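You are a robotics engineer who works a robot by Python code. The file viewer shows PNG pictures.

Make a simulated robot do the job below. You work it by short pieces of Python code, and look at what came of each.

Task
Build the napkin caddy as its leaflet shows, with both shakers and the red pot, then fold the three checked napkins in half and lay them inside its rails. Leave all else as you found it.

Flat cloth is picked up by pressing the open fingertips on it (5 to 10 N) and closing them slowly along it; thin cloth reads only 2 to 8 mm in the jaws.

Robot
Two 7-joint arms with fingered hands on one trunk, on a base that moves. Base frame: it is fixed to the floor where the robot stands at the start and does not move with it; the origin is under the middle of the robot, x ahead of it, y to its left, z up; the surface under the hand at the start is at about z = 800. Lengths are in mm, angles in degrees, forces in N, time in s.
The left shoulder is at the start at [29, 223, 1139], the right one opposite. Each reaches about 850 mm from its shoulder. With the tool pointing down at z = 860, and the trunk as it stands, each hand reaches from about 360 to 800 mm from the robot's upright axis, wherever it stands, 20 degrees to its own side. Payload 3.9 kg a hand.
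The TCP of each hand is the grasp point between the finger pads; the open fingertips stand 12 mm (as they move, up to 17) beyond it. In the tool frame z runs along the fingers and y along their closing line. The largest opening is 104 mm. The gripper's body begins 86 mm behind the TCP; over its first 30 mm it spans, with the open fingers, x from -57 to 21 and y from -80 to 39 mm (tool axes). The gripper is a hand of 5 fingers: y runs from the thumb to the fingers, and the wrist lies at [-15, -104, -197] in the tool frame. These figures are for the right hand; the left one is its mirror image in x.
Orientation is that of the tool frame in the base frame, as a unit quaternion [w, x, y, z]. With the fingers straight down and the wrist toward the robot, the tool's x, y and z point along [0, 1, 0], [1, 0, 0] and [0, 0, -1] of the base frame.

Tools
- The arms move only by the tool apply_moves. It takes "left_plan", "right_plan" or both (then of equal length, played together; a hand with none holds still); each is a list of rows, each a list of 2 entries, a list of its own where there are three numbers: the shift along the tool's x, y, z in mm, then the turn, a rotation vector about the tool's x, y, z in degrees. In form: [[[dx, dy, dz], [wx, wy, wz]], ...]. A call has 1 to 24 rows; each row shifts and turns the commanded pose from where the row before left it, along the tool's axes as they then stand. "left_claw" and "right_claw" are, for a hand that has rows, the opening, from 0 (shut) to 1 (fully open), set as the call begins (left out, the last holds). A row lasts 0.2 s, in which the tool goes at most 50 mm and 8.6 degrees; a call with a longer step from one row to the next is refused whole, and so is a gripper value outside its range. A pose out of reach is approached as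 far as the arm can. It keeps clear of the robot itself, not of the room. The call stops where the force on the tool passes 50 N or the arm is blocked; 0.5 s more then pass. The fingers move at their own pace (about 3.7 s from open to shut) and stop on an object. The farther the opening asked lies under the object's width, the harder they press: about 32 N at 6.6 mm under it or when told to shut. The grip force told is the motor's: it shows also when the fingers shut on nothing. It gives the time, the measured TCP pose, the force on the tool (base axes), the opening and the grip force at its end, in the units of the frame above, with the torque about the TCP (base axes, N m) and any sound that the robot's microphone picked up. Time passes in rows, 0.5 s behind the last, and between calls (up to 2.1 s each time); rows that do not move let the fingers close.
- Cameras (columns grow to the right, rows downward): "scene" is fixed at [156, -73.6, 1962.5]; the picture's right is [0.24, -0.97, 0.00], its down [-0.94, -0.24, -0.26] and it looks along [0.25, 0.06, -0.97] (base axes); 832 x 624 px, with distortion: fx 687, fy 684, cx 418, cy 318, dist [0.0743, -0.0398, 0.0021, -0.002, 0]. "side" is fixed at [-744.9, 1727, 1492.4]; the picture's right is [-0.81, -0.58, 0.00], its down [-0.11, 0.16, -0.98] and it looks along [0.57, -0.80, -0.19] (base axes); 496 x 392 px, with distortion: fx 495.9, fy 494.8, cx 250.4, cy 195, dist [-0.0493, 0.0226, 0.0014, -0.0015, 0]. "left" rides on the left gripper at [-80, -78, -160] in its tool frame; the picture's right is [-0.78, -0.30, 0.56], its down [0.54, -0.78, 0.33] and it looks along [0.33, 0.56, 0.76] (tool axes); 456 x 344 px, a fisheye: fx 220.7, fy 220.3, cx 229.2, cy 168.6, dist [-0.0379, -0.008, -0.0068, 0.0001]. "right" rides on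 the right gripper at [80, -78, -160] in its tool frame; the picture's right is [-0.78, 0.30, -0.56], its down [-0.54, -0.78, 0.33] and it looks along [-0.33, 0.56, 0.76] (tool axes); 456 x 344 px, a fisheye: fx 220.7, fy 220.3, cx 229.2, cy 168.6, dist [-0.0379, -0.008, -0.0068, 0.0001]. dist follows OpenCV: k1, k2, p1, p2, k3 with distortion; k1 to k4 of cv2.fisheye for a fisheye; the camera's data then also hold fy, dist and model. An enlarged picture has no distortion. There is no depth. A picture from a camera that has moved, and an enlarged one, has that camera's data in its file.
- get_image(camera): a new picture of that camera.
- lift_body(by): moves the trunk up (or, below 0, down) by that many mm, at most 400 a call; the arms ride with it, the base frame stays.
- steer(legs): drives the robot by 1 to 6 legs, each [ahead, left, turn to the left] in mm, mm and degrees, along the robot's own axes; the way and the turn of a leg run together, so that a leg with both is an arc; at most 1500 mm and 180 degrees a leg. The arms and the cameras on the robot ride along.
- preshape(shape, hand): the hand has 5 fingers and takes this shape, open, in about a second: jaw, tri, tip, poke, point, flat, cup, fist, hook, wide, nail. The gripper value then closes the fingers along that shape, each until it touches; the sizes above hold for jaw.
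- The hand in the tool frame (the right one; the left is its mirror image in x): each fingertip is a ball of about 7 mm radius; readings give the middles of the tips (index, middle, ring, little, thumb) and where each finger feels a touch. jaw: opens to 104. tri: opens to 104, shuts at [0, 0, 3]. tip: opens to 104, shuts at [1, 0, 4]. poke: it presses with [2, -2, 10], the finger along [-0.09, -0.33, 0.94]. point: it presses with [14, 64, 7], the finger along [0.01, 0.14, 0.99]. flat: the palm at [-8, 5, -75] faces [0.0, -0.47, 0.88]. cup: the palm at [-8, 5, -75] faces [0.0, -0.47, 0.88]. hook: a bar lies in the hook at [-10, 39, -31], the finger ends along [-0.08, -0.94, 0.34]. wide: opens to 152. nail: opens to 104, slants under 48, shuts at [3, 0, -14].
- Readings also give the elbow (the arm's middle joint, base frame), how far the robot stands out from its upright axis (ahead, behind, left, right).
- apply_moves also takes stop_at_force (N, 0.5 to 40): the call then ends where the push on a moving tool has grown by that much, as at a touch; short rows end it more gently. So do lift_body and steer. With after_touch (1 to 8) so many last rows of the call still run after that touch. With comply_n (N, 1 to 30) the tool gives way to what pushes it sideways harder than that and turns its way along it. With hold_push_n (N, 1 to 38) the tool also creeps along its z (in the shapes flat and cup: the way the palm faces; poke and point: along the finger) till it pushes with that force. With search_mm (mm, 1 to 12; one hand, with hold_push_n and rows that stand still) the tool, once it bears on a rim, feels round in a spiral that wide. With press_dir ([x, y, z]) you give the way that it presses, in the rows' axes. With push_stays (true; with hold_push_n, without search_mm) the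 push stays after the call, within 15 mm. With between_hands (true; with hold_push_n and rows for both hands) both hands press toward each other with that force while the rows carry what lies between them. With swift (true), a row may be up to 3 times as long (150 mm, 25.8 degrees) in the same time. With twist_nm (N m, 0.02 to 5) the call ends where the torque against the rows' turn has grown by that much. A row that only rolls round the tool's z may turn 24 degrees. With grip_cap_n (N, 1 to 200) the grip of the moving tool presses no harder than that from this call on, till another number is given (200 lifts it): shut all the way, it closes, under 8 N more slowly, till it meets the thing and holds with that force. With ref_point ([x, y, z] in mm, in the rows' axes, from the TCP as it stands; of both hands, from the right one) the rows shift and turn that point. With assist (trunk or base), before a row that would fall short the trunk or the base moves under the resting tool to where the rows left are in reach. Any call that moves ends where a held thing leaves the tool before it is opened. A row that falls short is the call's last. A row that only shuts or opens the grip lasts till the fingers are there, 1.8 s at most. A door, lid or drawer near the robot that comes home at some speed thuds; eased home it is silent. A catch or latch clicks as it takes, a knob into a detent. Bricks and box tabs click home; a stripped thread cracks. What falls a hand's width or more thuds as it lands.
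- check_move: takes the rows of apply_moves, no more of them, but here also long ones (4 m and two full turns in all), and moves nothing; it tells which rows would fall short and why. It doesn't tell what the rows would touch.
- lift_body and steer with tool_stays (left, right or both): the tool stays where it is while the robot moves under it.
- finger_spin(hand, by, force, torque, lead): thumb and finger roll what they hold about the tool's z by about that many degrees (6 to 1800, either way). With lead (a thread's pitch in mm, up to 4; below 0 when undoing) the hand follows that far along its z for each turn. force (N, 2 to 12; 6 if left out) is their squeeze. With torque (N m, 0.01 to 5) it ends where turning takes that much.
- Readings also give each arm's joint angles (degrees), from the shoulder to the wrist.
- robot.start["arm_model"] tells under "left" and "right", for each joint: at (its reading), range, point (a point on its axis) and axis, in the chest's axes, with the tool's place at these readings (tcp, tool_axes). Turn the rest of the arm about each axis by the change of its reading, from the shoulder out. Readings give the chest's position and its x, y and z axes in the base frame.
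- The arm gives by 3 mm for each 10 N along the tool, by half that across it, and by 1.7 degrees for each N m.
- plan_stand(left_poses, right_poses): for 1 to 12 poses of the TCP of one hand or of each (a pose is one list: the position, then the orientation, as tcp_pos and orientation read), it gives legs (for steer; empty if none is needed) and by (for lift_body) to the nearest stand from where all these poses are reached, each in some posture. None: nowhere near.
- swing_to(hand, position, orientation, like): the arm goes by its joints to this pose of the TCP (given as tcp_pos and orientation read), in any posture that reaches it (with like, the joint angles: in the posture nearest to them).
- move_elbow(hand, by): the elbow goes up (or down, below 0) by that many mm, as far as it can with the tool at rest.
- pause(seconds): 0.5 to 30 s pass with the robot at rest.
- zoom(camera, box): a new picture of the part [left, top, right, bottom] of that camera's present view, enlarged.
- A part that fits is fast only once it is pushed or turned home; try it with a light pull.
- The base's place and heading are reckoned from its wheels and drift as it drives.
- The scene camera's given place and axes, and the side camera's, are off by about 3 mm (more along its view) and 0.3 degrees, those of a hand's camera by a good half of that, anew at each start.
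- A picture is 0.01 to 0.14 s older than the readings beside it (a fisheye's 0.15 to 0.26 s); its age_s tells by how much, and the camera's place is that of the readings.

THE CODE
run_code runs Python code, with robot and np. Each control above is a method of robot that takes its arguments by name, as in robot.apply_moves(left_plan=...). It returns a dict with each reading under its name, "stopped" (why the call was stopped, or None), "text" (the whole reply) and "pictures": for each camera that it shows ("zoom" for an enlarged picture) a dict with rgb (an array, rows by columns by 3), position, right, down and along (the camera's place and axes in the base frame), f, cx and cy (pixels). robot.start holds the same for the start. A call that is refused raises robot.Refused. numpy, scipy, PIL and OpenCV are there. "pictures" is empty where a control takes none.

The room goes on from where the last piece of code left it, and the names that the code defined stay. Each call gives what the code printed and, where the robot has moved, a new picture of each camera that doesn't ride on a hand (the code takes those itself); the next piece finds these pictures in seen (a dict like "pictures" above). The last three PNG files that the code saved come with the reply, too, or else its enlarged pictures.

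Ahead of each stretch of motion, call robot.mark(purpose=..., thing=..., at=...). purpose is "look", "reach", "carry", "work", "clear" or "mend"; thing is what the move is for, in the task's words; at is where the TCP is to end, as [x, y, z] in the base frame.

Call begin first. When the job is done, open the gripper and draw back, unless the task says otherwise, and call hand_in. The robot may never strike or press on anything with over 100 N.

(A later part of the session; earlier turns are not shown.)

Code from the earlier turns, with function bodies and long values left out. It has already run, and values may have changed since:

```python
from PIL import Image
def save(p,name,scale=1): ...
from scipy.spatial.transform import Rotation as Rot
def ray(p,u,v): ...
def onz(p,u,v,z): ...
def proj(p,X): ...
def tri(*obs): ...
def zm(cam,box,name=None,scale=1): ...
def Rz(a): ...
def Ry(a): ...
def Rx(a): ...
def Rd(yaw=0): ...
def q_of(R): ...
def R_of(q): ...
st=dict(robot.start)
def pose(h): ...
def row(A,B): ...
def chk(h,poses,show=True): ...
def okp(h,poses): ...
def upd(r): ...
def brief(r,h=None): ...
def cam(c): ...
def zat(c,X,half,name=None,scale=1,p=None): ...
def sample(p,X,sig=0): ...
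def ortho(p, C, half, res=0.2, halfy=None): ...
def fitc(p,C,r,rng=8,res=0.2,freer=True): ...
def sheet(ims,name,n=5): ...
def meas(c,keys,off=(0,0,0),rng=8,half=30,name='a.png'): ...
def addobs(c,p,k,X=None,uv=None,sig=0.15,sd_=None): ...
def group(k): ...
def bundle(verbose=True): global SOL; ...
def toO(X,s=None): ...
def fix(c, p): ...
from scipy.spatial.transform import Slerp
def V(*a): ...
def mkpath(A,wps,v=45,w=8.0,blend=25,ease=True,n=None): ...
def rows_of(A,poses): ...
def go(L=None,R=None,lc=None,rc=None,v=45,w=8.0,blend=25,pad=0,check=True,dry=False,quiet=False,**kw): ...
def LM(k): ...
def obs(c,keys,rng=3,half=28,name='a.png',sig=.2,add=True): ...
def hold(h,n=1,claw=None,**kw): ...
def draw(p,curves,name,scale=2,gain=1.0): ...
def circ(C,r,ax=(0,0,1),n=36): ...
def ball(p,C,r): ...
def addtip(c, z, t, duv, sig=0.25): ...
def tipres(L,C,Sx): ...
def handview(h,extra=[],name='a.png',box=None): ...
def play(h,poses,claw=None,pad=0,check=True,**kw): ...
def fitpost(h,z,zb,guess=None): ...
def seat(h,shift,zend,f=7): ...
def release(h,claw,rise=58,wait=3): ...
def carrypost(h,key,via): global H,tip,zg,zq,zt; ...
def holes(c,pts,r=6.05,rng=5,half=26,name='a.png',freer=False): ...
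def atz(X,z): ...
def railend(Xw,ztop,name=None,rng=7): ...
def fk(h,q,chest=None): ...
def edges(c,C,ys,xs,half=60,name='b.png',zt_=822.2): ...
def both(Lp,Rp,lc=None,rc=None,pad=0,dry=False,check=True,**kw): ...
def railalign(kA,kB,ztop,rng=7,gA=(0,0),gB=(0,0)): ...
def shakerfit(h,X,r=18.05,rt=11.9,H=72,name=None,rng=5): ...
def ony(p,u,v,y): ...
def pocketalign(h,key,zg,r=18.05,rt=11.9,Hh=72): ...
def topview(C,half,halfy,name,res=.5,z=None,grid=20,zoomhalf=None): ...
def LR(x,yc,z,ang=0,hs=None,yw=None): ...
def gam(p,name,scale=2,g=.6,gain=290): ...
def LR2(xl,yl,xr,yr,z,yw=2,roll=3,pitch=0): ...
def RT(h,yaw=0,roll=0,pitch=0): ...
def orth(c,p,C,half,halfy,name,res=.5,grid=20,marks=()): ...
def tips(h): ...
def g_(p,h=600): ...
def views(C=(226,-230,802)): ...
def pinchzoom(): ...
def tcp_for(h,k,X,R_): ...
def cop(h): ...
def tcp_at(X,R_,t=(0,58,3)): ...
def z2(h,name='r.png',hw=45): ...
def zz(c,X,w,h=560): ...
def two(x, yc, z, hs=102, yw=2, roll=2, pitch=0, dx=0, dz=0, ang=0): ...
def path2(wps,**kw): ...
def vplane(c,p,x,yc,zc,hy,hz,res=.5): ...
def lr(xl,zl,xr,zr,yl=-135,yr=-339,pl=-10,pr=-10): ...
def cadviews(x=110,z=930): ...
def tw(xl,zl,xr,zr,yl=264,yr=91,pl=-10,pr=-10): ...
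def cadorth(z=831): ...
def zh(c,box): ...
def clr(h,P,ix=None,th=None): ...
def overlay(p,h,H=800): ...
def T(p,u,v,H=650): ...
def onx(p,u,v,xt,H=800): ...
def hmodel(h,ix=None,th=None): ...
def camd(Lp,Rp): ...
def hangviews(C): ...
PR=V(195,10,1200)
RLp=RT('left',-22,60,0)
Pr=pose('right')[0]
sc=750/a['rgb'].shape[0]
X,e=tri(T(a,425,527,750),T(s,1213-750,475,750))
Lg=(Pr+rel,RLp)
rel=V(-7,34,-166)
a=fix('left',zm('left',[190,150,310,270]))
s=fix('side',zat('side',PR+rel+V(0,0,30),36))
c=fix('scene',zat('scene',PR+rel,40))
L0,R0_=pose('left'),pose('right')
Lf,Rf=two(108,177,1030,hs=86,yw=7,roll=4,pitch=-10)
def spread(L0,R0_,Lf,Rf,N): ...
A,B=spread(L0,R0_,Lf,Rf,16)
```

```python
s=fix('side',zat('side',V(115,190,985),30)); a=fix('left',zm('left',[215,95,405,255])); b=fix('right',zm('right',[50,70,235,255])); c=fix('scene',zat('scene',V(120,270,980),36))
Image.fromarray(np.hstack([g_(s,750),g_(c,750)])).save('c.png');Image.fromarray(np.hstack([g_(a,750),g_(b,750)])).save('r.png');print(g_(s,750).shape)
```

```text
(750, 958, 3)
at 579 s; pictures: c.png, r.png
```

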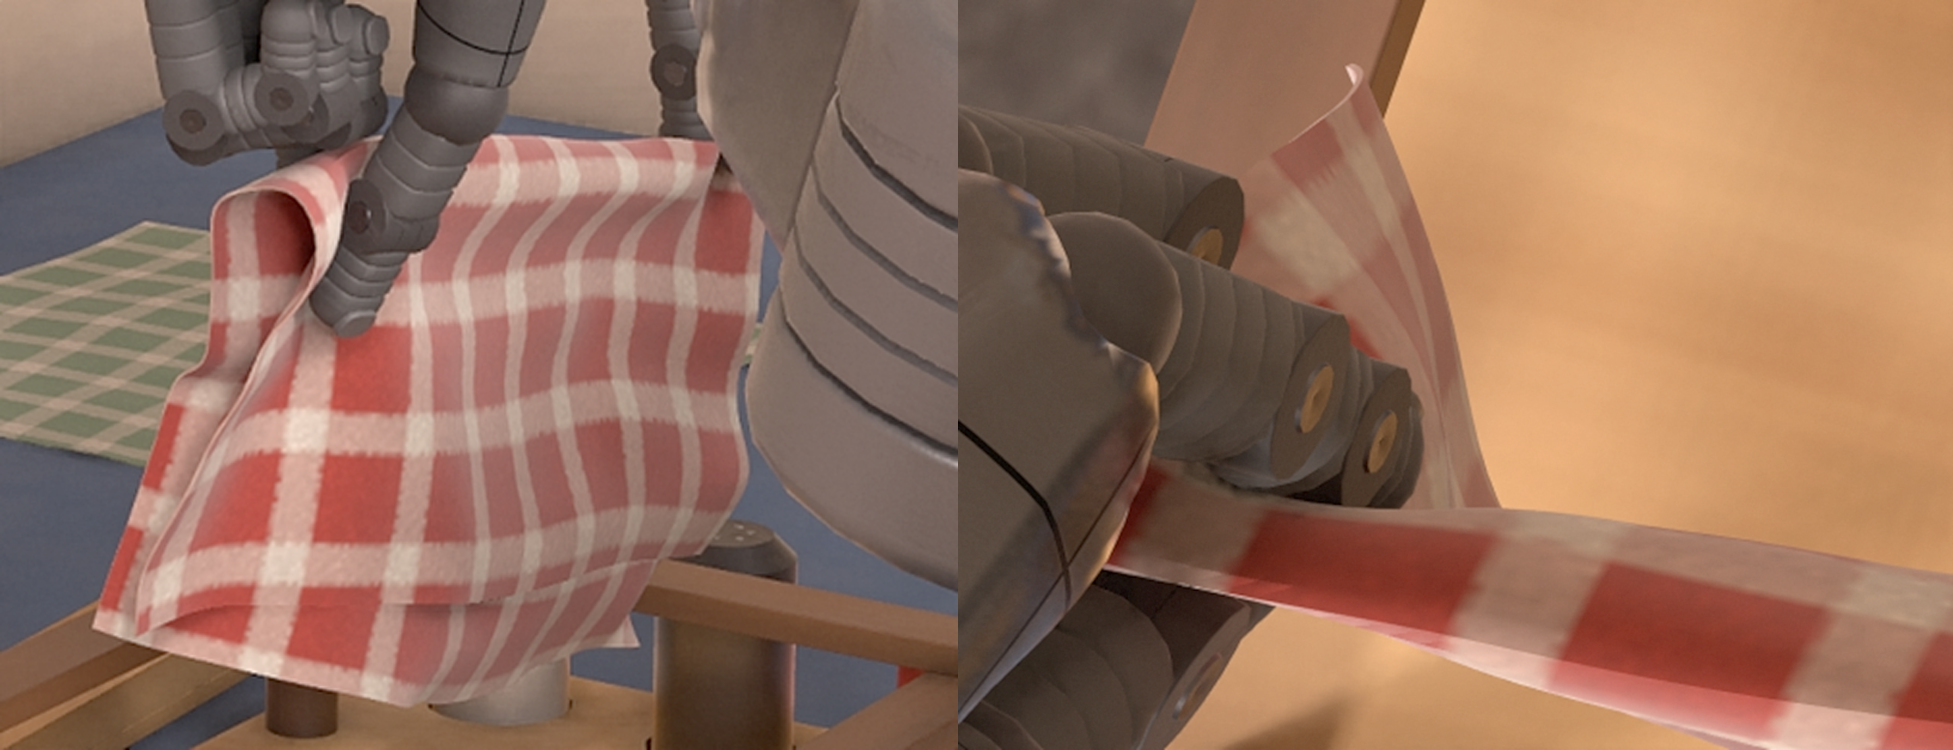

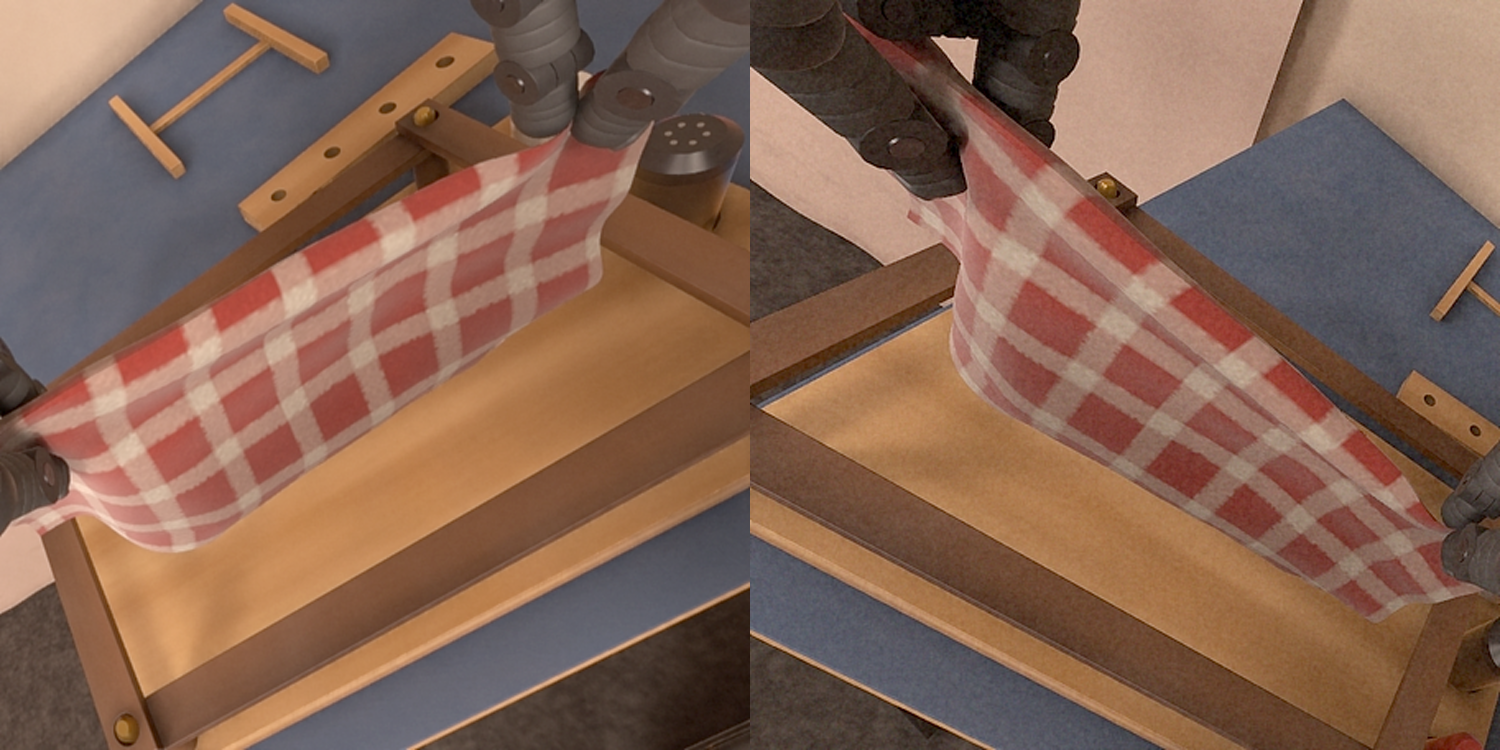

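```python
print('farL',tri(T(s,95,628,750),T(c,394,67,750)))
print('nearL',tri(T(s,138,635,750),T(a,42,530,750)),tri(T(a,42,530,750),T(b,912-750,220,750)))
print('nearR',tri(T(a,597,283,750),T(b,628,620,750)))
for nm,A_,B_ in [('t127',(312,445),(1060-750,440)),('t157',(380,408),(1125-750,468)),('t187',(450,362),(1200-750,505)),('t217',(521,320),(1292-750,560)),('t97',(250,492),(1003-750,405))]:
    print(nm,tri(T(a,*A_,750),T(b,*B_,750)))
def onplane_x(p,u,v,x,H=750):
    o,d=ray(*T(p,u,v,H));return (o+d*(x-o[0])/d[0]).round(0)
def onplane_y(p,u,v,y,H=750):
    o,d=ray(*T(p,u,v,H));return (o+d*(y-o[1])/d[1]).round(0)
for nm,uv,y in [('far t37',(272,665),268),('far t67',(378,700),243),('far t97',(425,705),215),('far t127',(463,695),185),('far t157',(505,680),155),('far t187',(550,660),125),('far t217',(590,648),95),('farR',(638,645),60),('near t37',(280,603),268),('near t67',(398,602),243),('near t97',(478,600),215),('loop top',(260,183),297),('loop front',(212,215),297)]:
    print(nm,onplane_y(s,*uv,y))
```

```text
farL (array([149.2, 300.2, 951.2]), [0.2, 0.2])
nearL (array([130.4, 310.5, 955.1]), [1.0, 1.0]) (array([124.3, 306.8, 961.4]), [1.1, 1.1])
nearR (array([103.8,  74.2, 929.9]), [0.8, 0.8])
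t127 (array([  62.4,  196.4, 1023.2]), [3.1, 3.1])
t157 (array([  60.1,  179. , 1030. ]), [1.2, 1.2])
t187 (array([  62.1,  159.7, 1028.8]), [0.4, 0.4])
t217 (array([ 76.4, 129. , 997.1]), [0.2, 0.2])
t97 (array([  68.7,  218. , 1005.8]), [2.4, 2.4])
far t37 [122. 268. 939.]
far t67 [109. 243. 927.]
far t97 [113. 215. 917.]
far t127 [120. 185. 910.]
far t157 [125. 155. 904.]
far t187 [130. 125. 901.]
far t217 [135.  95. 895.]
farR [141.  60. 885.]
near t37 [120. 268. 954.]
near t67 [104. 243. 951.]
near t97 [100. 215. 945.]
loop top [ 110.  297. 1059.]
loop front [ 122.  297. 1050.]
at 579 s; pictures: none, as the robot has not moved
```

```python
path2([tw(102,985,102,1012,yl=260,yr=88),tw(96,938,96,978,yl=260,yr=89)],v=20,pad=4)
s=fix('side',zat('side',V(115,180,885),32)); a=fix('left',zm('left',[215,75,405,255])); b=fix('right',zm('right',[50,90,235,275])); c=fix('scene',zat('scene',V(120,180,880),100))
Image.fromarray(np.hstack([g_(s,750),g_(c,750)])).save('c.png');Image.fromarray(np.hstack([g_(a,750),g_(b,750)])).save('r.png');print(g_(s,750).shape)
```

```text
left pos [96.0, 259.8, 937.6] F [0.5, -0.5, 0.1] T [0.05, 0.09, 0.04] open 0.0 grip 7.9 q [86.4, 82.4, -87.9, 140.6, 45.5, -58.0, 65.1] elbow [-217.0, 545.0, 1129.0]
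right pos [95.3, 89.2, 977.5] F [0.0, 0.1, 0.4] T [0.01, 0.05, 0.0] open 0.0 grip 6.7 q [104.9, 7.4, -95.4, 118.9, 51.6, -91.5, 108.9] elbow [51.0, -243.0, 1196.0]
t 581.4 stopped None base [-302.7, 1.6, 0.8] chest [-312.6, 0.6, 1138.5]
  > left joints allow a turn about the tool's z of: [230.0, -100.0]
  > right joints allow a turn about the tool's z of: [80.0, -250.0]
(750, 958, 3)
at 584 s; pictures: scene, side, c.png, r.png
```

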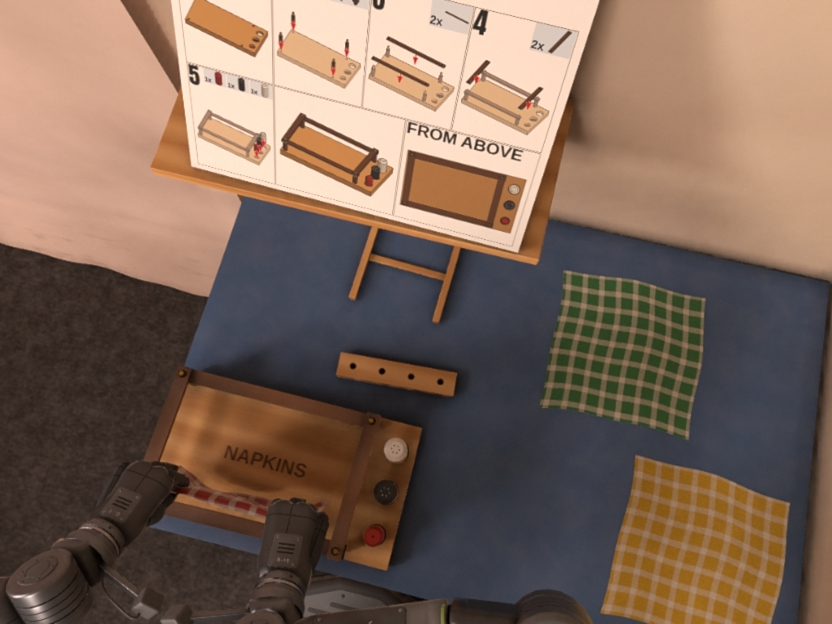

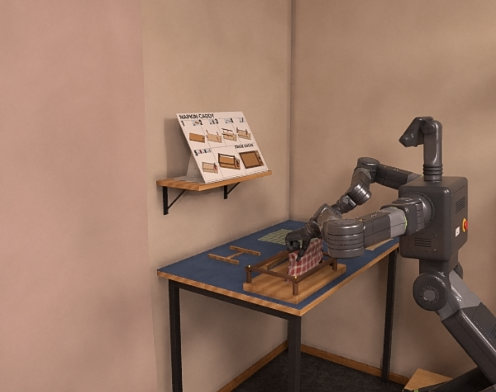

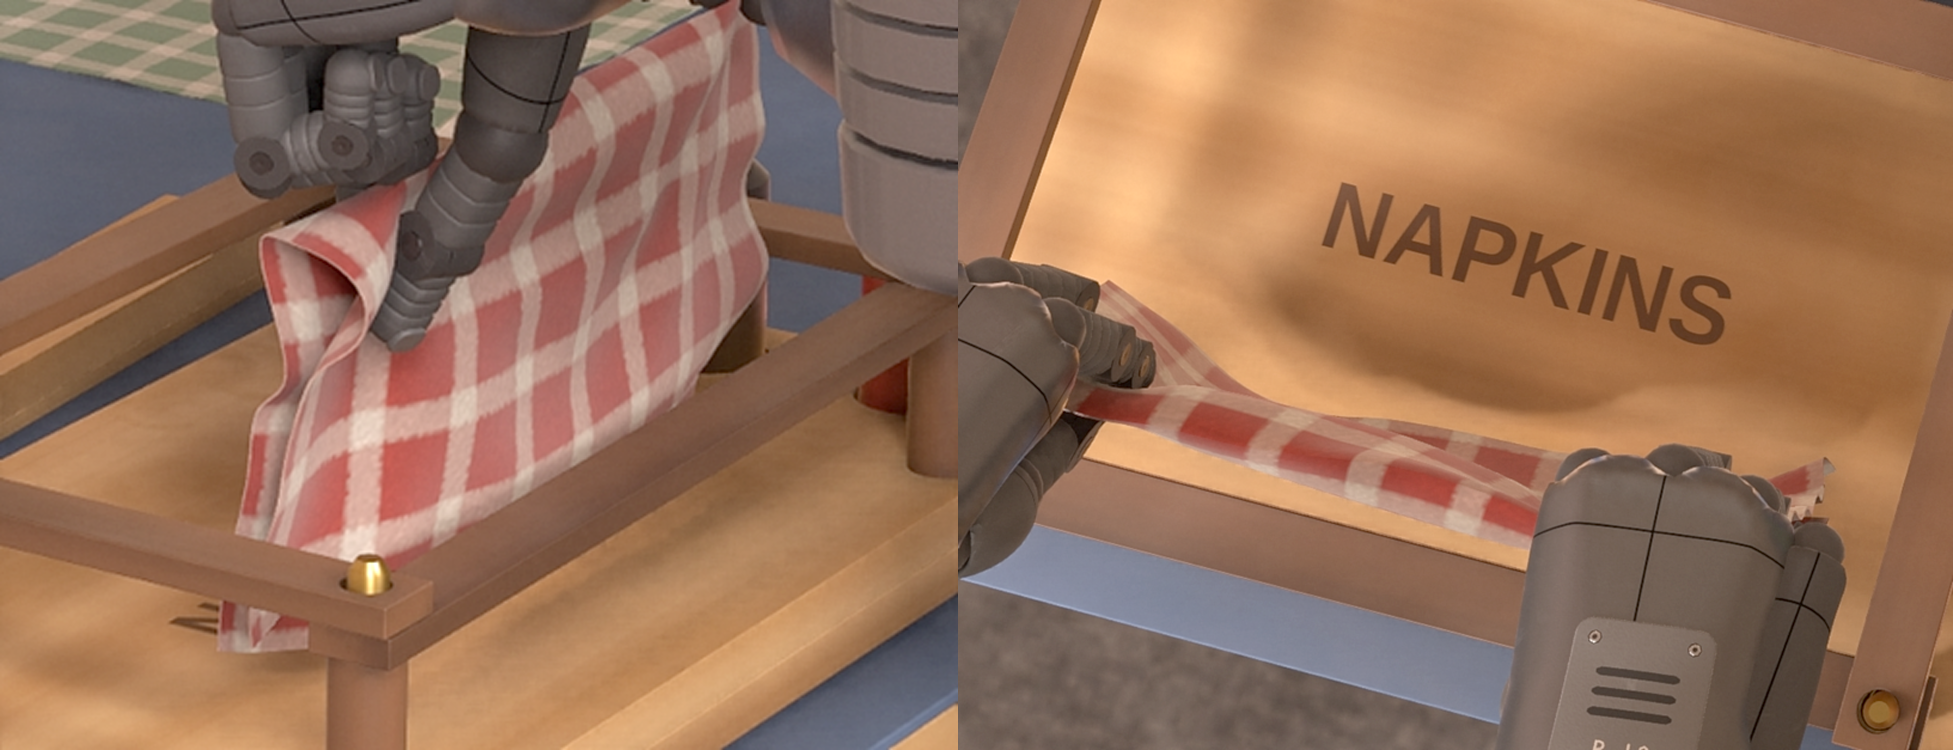

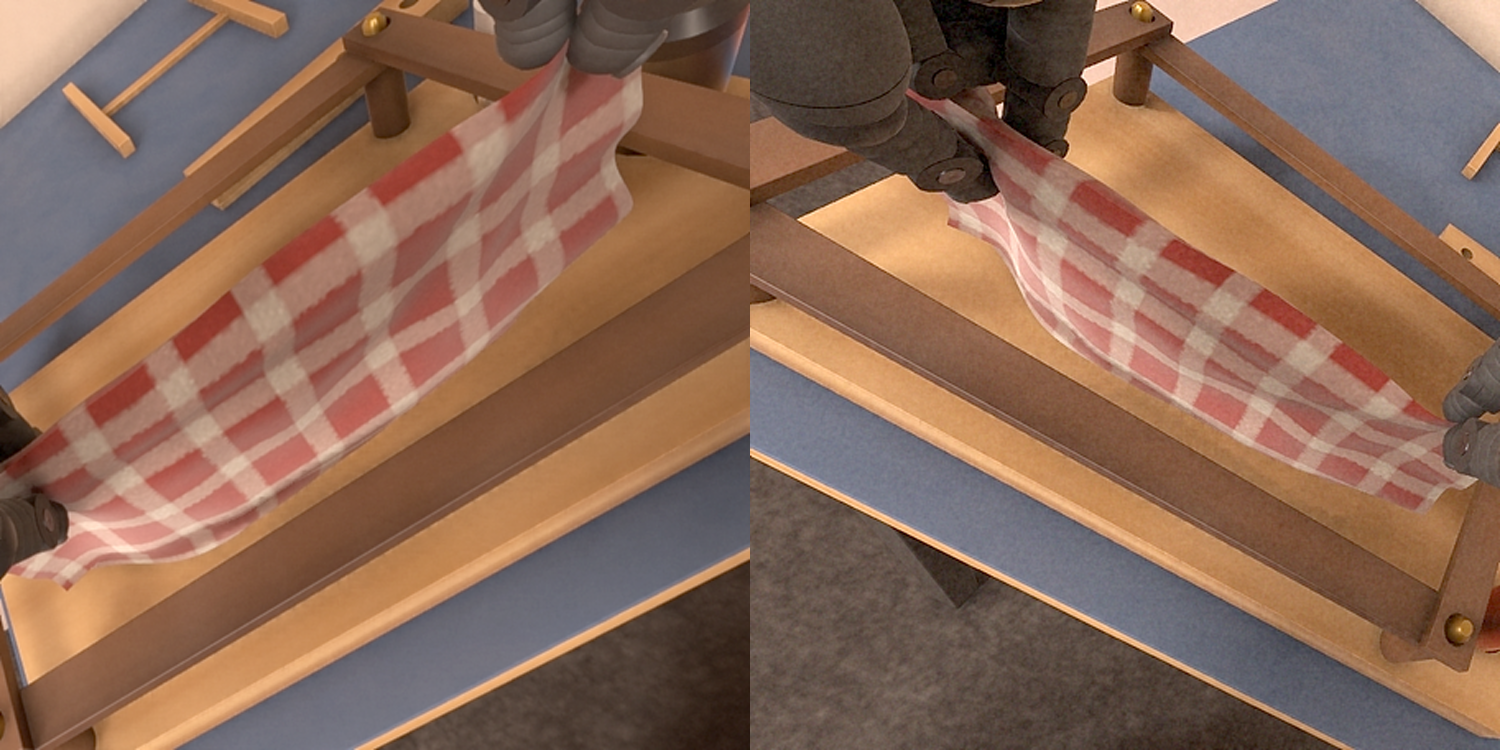

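```python
print('farL',tri(T(s,218,650,750),T(c,150,283,750)),'farR',onz(*T(c,877,470,750),842))
def tw(xl,zl,xr,zr,yl=260,yr=89,pl=-10,pr=None,yw=0,roll=8):
    pr=pl if pr is None else pr
    return (V(xl,yl,zl),RT('left',-yw,roll,pl)),(V(xr,yr,zr),RT('right',yw,roll,pr))
W=tw(98,932,98,972,pl=10);print(camd(*W),clr('left',W[0])[0])
path2([W],v=10,w=5,pad=4)
def lowviews():
    s=fix('side',zat('side',V(115,180,885),32)); a=fix('left',zm('left',[215,75,405,255])); b=fix('right',zm('right',[50,90,235,275])); c=fix('scene',zat('scene',V(140,180,880),100))
    Image.fromarray(np.hstack([g_(s,750),g_(c,750)])).save('l.png');Image.fromarray(np.hstack([g_(a,750),g_(b,750)])).save('r.png');return s,a,b,c
s,a,b,c=lowviews();cadorth()
```

```text
farL (array([122.3, 298.9, 852.4]), [0.3, 0.3]) farR [123.46  62.24 842.  ]
72.0 [('near', (np.float64(43.8), 12)), ('ls', (np.float64(62.6), 0)), ('p3', (np.float64(66.7), 12))]
left pos [98.5, 260.1, 931.7] F [0.7, -0.5, 0.3] T [0.07, 0.13, 0.01] open 0.0 grip 7.7 q [90.4, 73.9, -84.9, 127.5, 72.3, -69.8, 57.7] elbow [-169.0, 532.0, 1131.0]
right pos [99.1, 88.9, 972.0] F [0.1, 0.6, 0.0] T [-0.05, 0.03, -0.02] open 0.0 grip 7.0 q [100.3, 10.4, -88.0, 108.0, 68.7, -87.6, 100.7] elbow [53.0, -260.0, 1173.0]
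t 589.8 stopped None base [-302.7, 1.6, 0.8] chest [-312.0, 0.4, 1138.5]
  > left joints allow a turn about the tool's z of: [210.0, -140.0]
  > right joints allow a turn about the tool's z of: [110.0, -230.0]
at 591 s; pictures: scene, side, l.png, r.png, c.png
```

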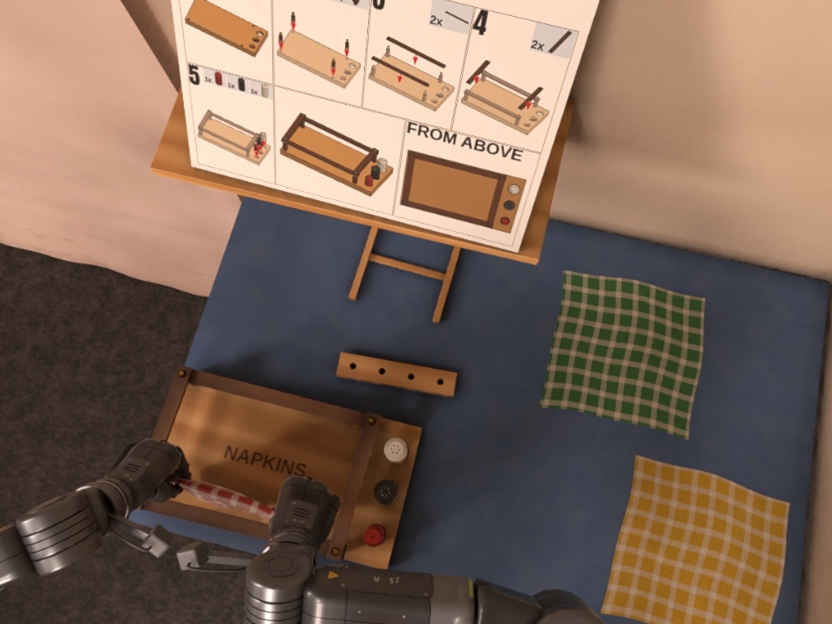

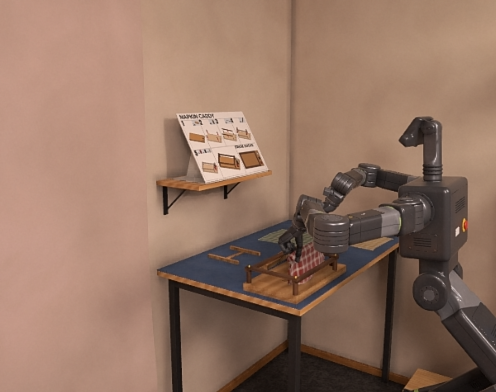

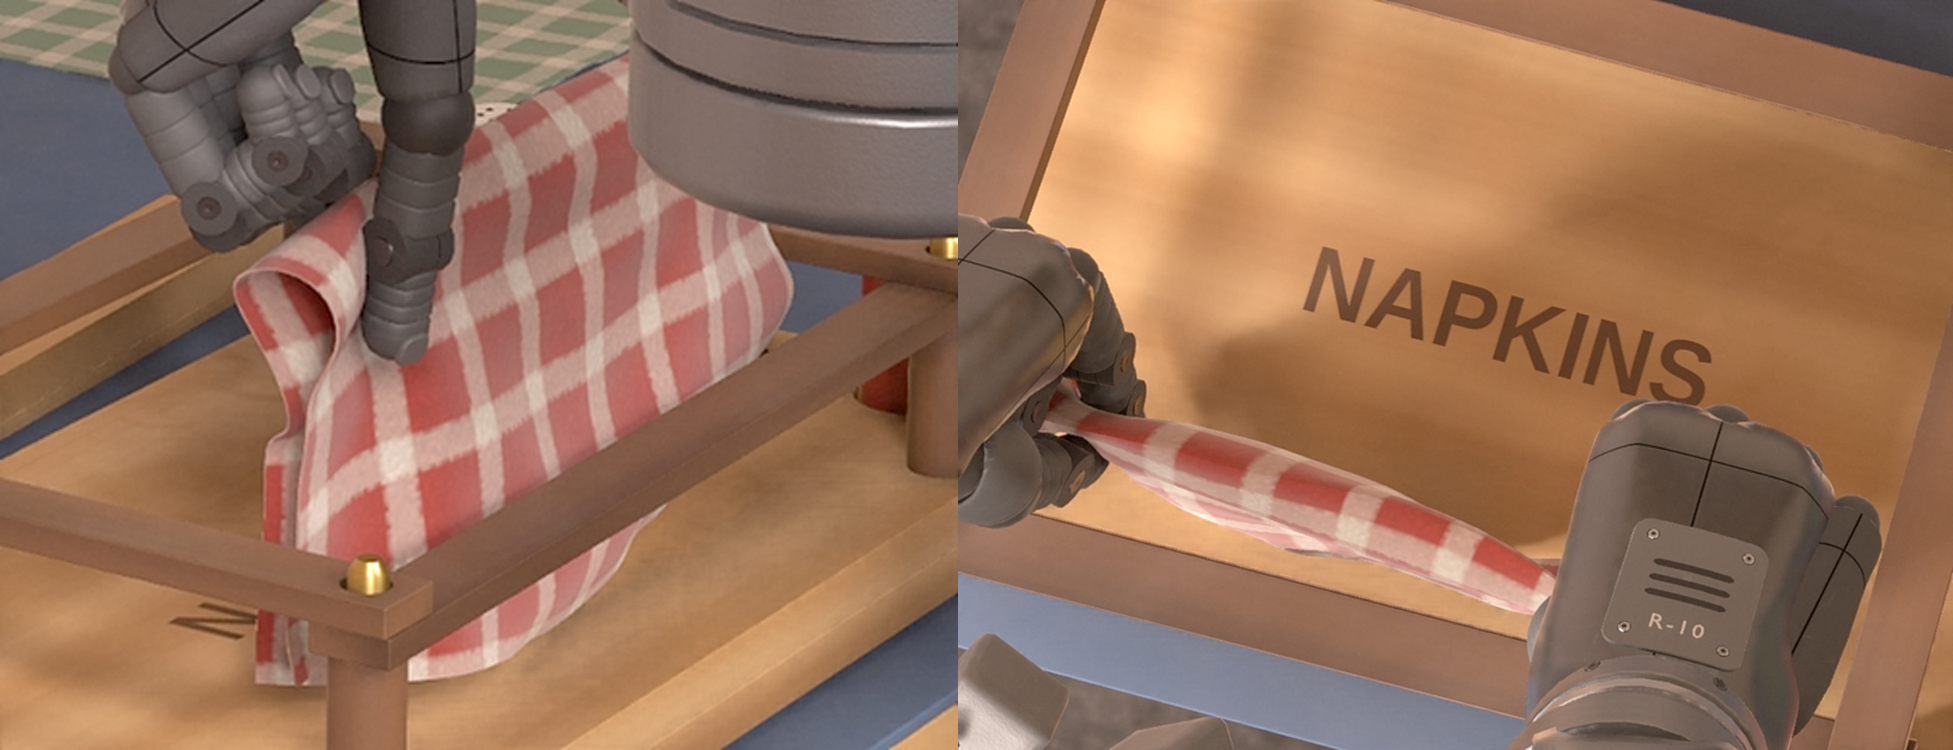

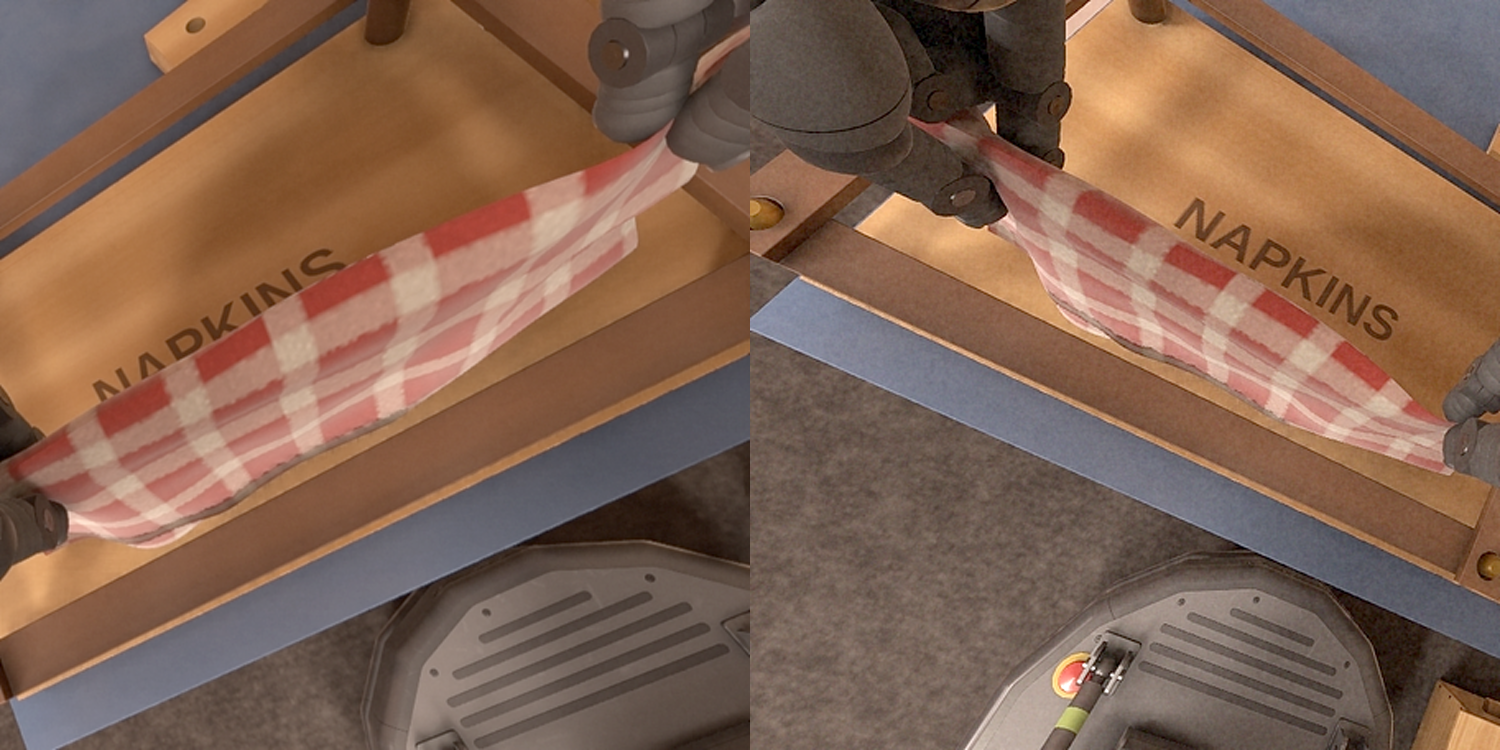

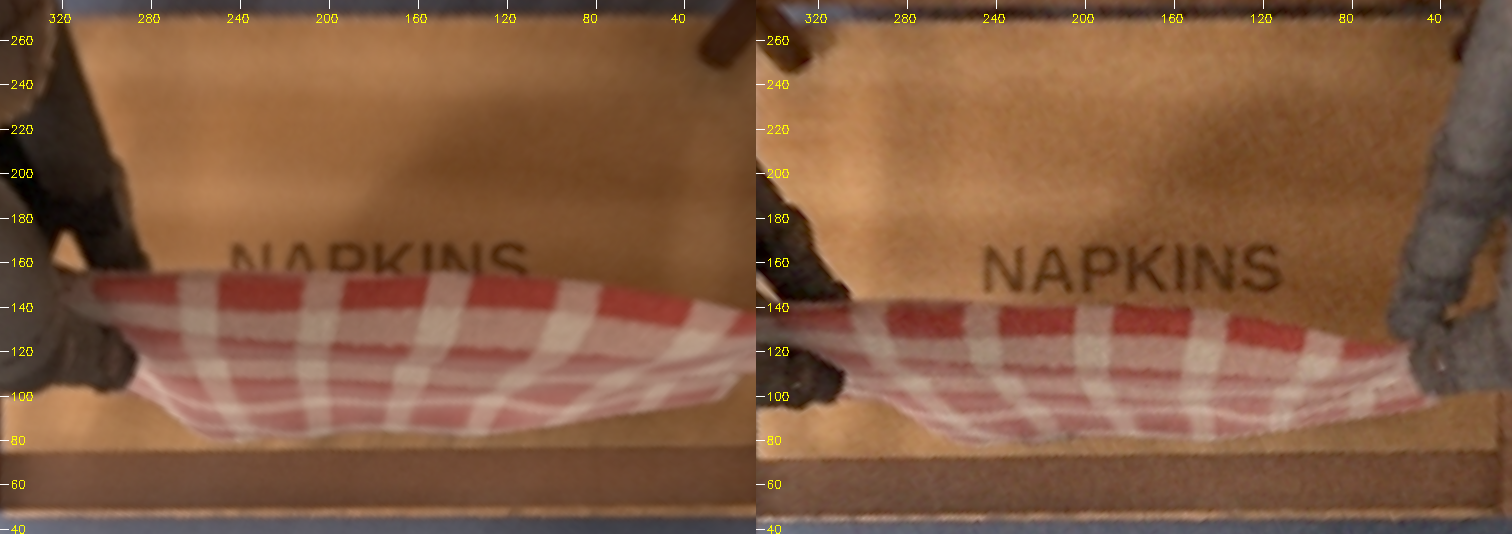

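```python
path2([tw(104,919,108,963,pl=10),tw(116,910,124,948,pl=10)],v=9,pad=3)
s,a,b,c=lowviews();cadorth()
```

```text
left pos [116.0, 259.9, 909.7] F [0.5, -0.3, 0.4] T [0.04, 0.09, 0.0] open 0.0 grip 7.4 q [87.6, 71.5, -86.1, 123.8, 69.4, -66.9, 57.2] elbow [-157.0, 528.0, 1124.0]
right pos [123.5, 89.4, 948.2] F [-0.1, 0.6, 0.2] T [-0.05, 0.01, -0.02] open 0.0 grip 7.1 q [97.6, 10.5, -90.0, 104.0, 65.7, -84.5, 97.4] elbow [55.0, -260.0, 1157.0]
t 592.8 stopped None base [-302.7, 1.6, 0.8] chest [-312.0, 0.4, 1138.5]
  > left joints allow a turn about the tool's z of: [210.0, -140.0]
  > right joints allow a turn about the tool's z of: [120.0, -200.0]
at 594 s; pictures: scene, side, l.png, r.png, c.png
```

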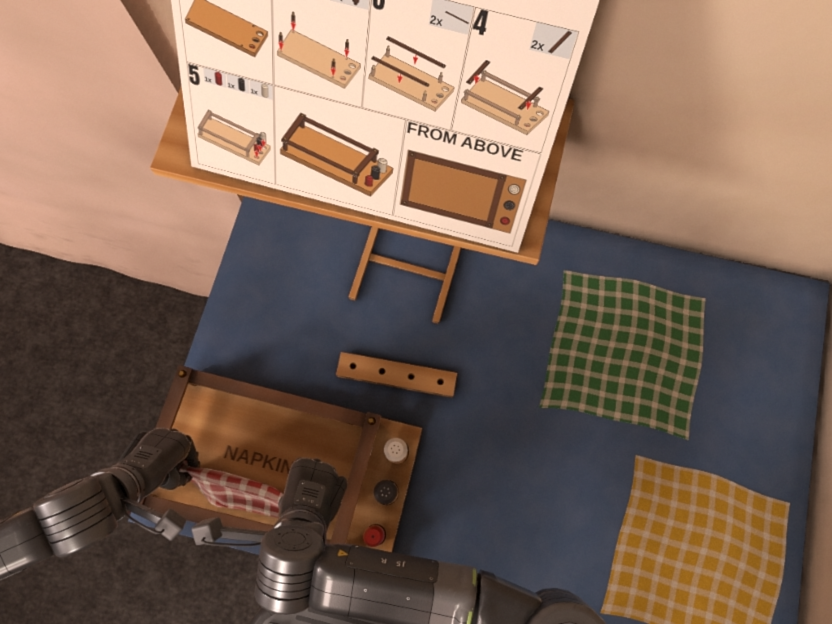

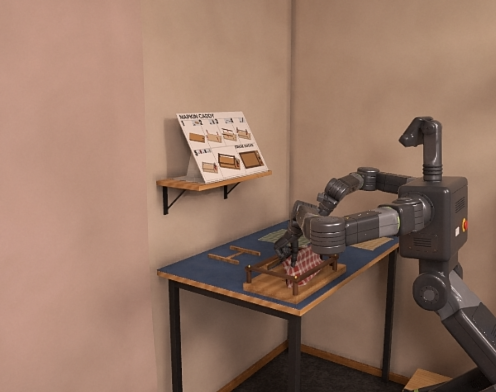

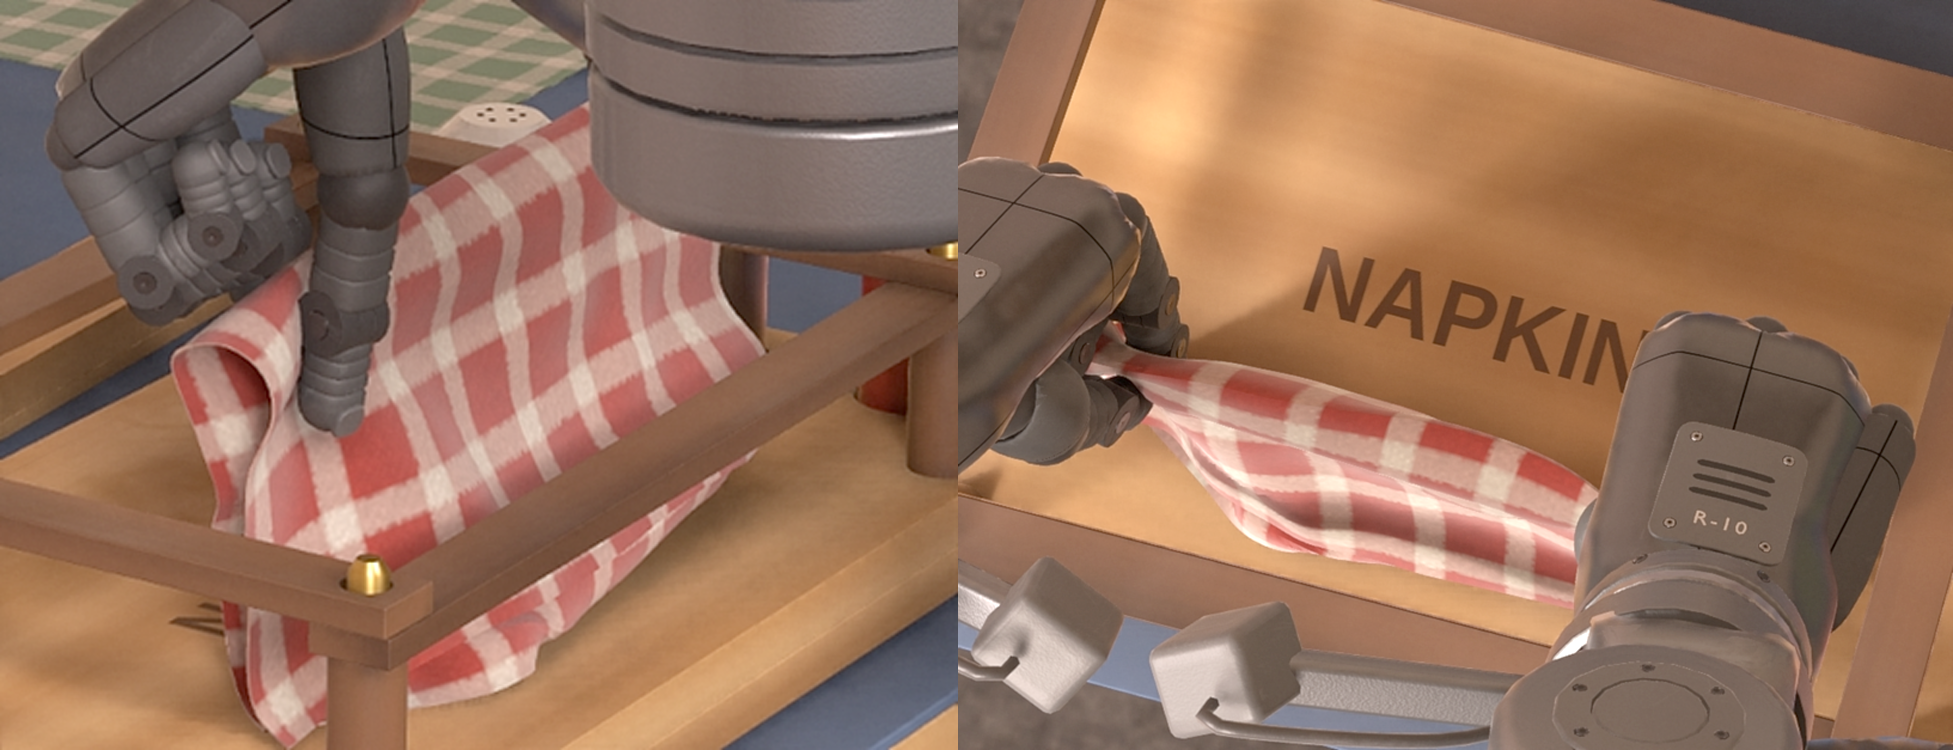

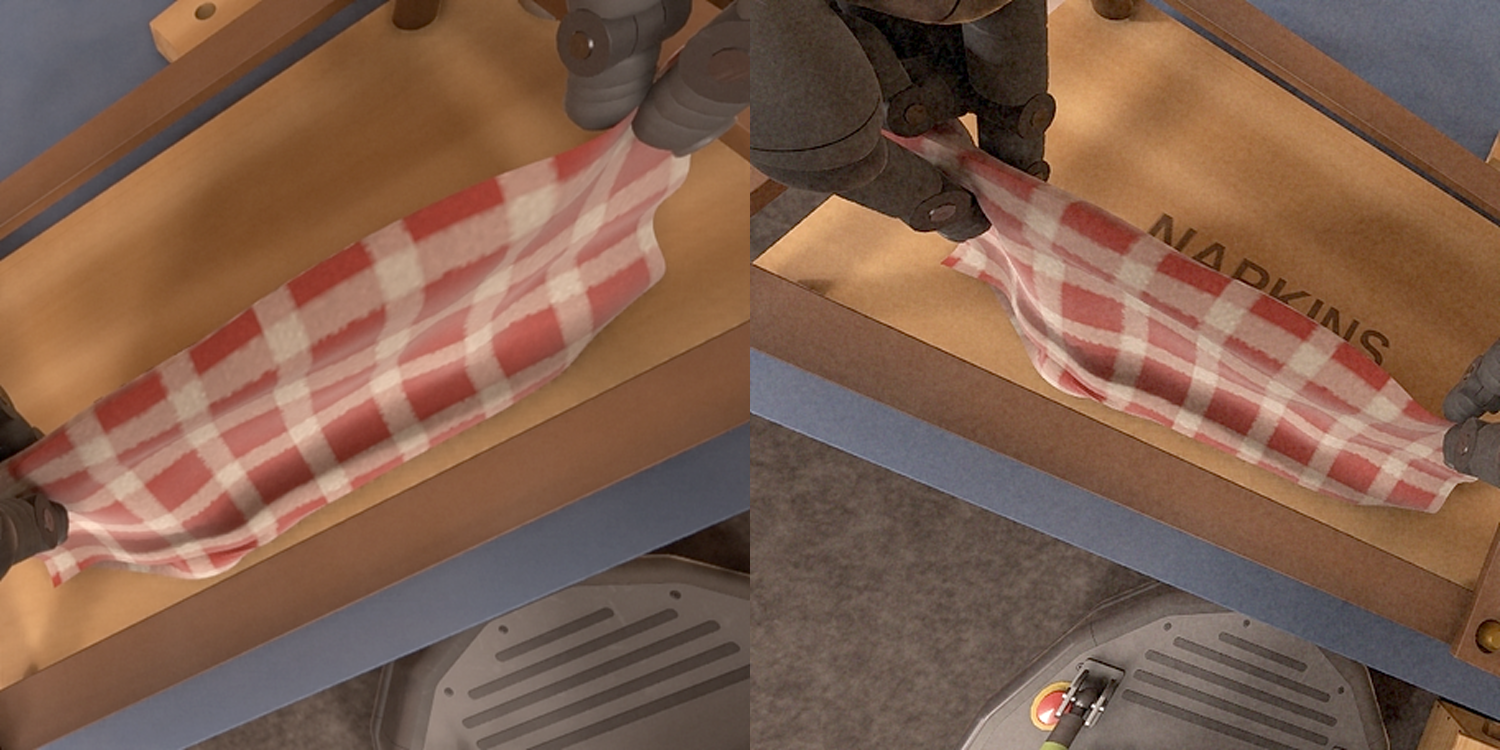

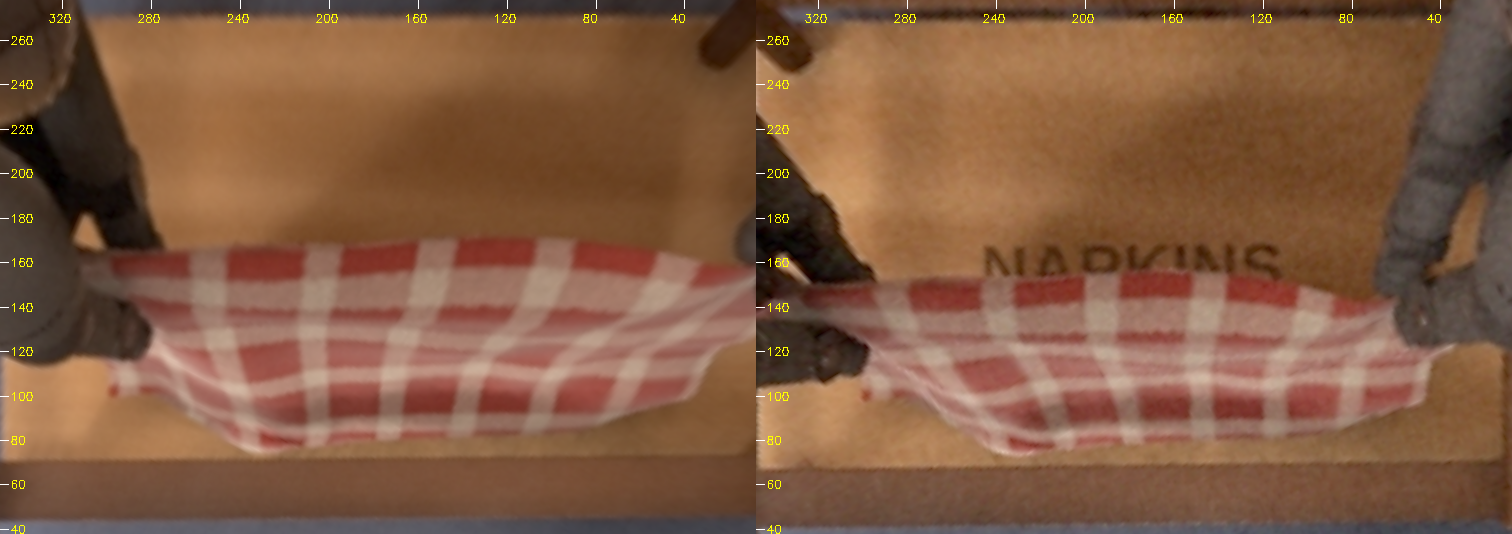

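```python
s=fix('side',zat('side',V(90,150,842),17));Image.fromarray(g_(s,900)).save('l.png')
a=fix('left',zm('left',[345,100,405,175]));b=fix('right',zm('right',[170,195,240,265]));Image.fromarray(np.hstack([g_(a,700),g_(b,700)])).save('r.png')
```

```text
at 594 s; pictures: l.png, r.png
```

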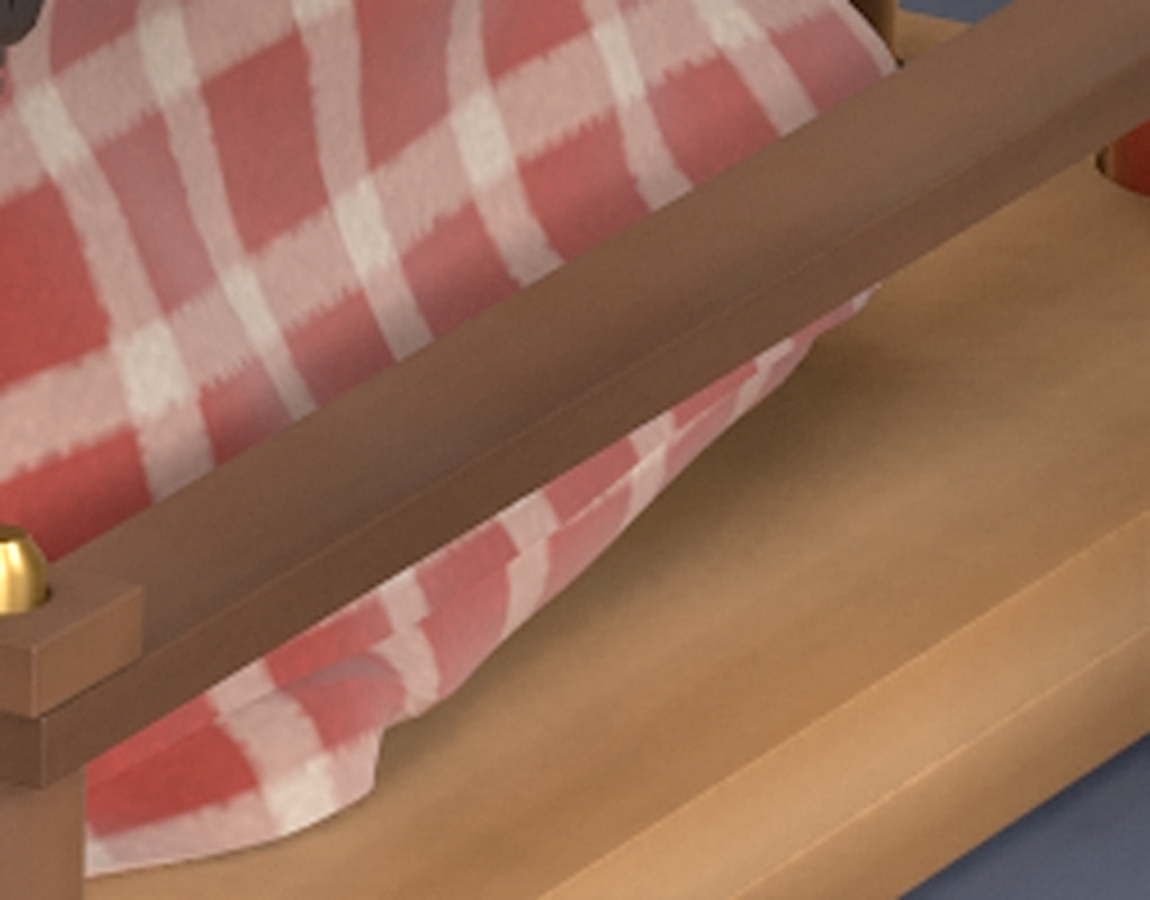

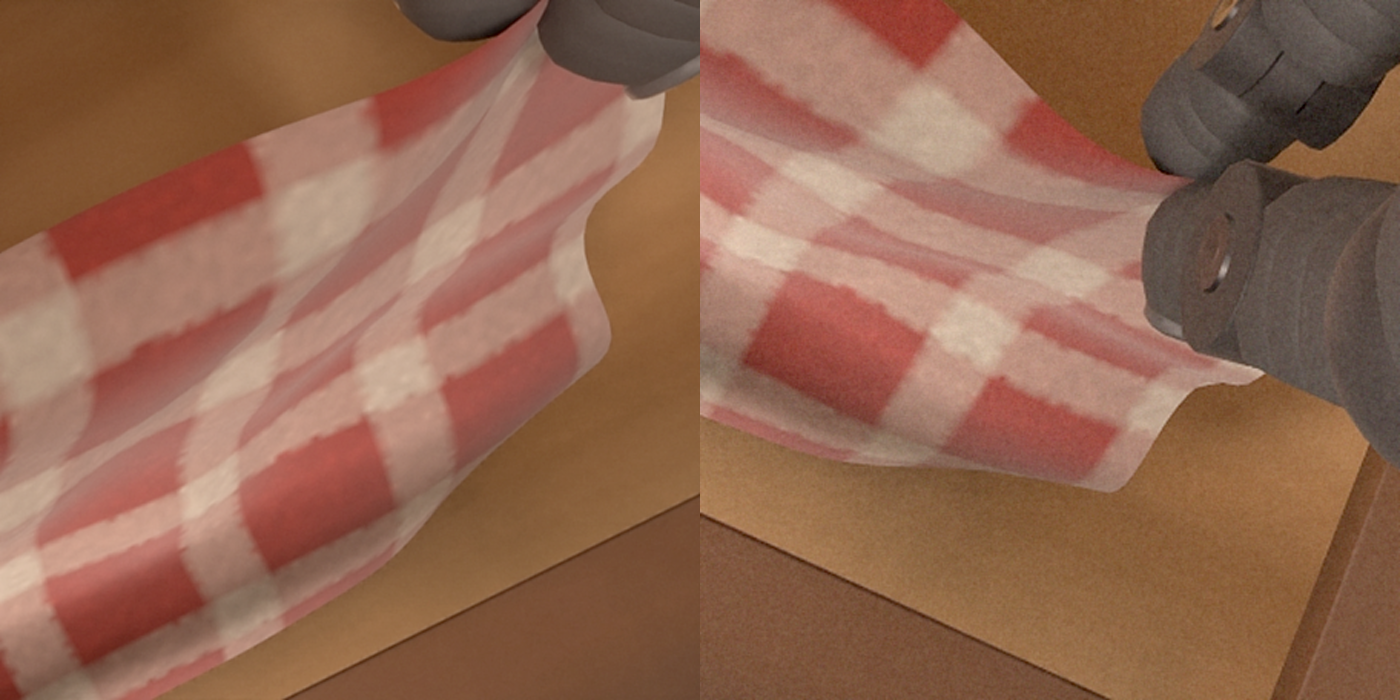

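```python
W=tw(132,902,162,956,yl=260,yr=96,pl=10);print(camd(*W),np.linalg.norm(W[0][0]-W[1][0]),clr('left',W[0])[0])
path2([W],v=9,pad=3)
s,a,b,c=lowviews();cadorth()
```

```text
82.0 175.24839514243774 [('ls', (np.float64(36.6), 43)), ('near', (np.float64(48.7), 13)), ('p3', (np.float64(71.1), 15))]
left pos [132.0, 259.8, 902.5] F [0.5, -0.5, 0.2] T [0.06, 0.09, 0.01] open 0.0 grip 8.0 q [87.0, 69.2, -86.3, 120.5, 69.0, -66.6, 56.2] elbow [-145.0, 523.0, 1120.0]
right pos [162.0, 95.8, 955.6] F [-0.1, 0.6, 0.2] T [-0.05, 0.01, -0.02] open 0.0 grip 7.2 q [98.5, 9.1, -89.7, 95.0, 68.0, -81.5, 90.4] elbow [55.0, -252.0, 1161.0]
t 595.6 stopped None base [-302.7, 1.6, 0.8] chest [-311.4, 0.4, 1137.4]
  > left joints allow a turn about the tool's z of: [200.0, -130.0]
  > right joints allow a turn about the tool's z of: [90.0, -160.0]
at 599 s; pictures: scene, side, l.png, r.png, c.png
```

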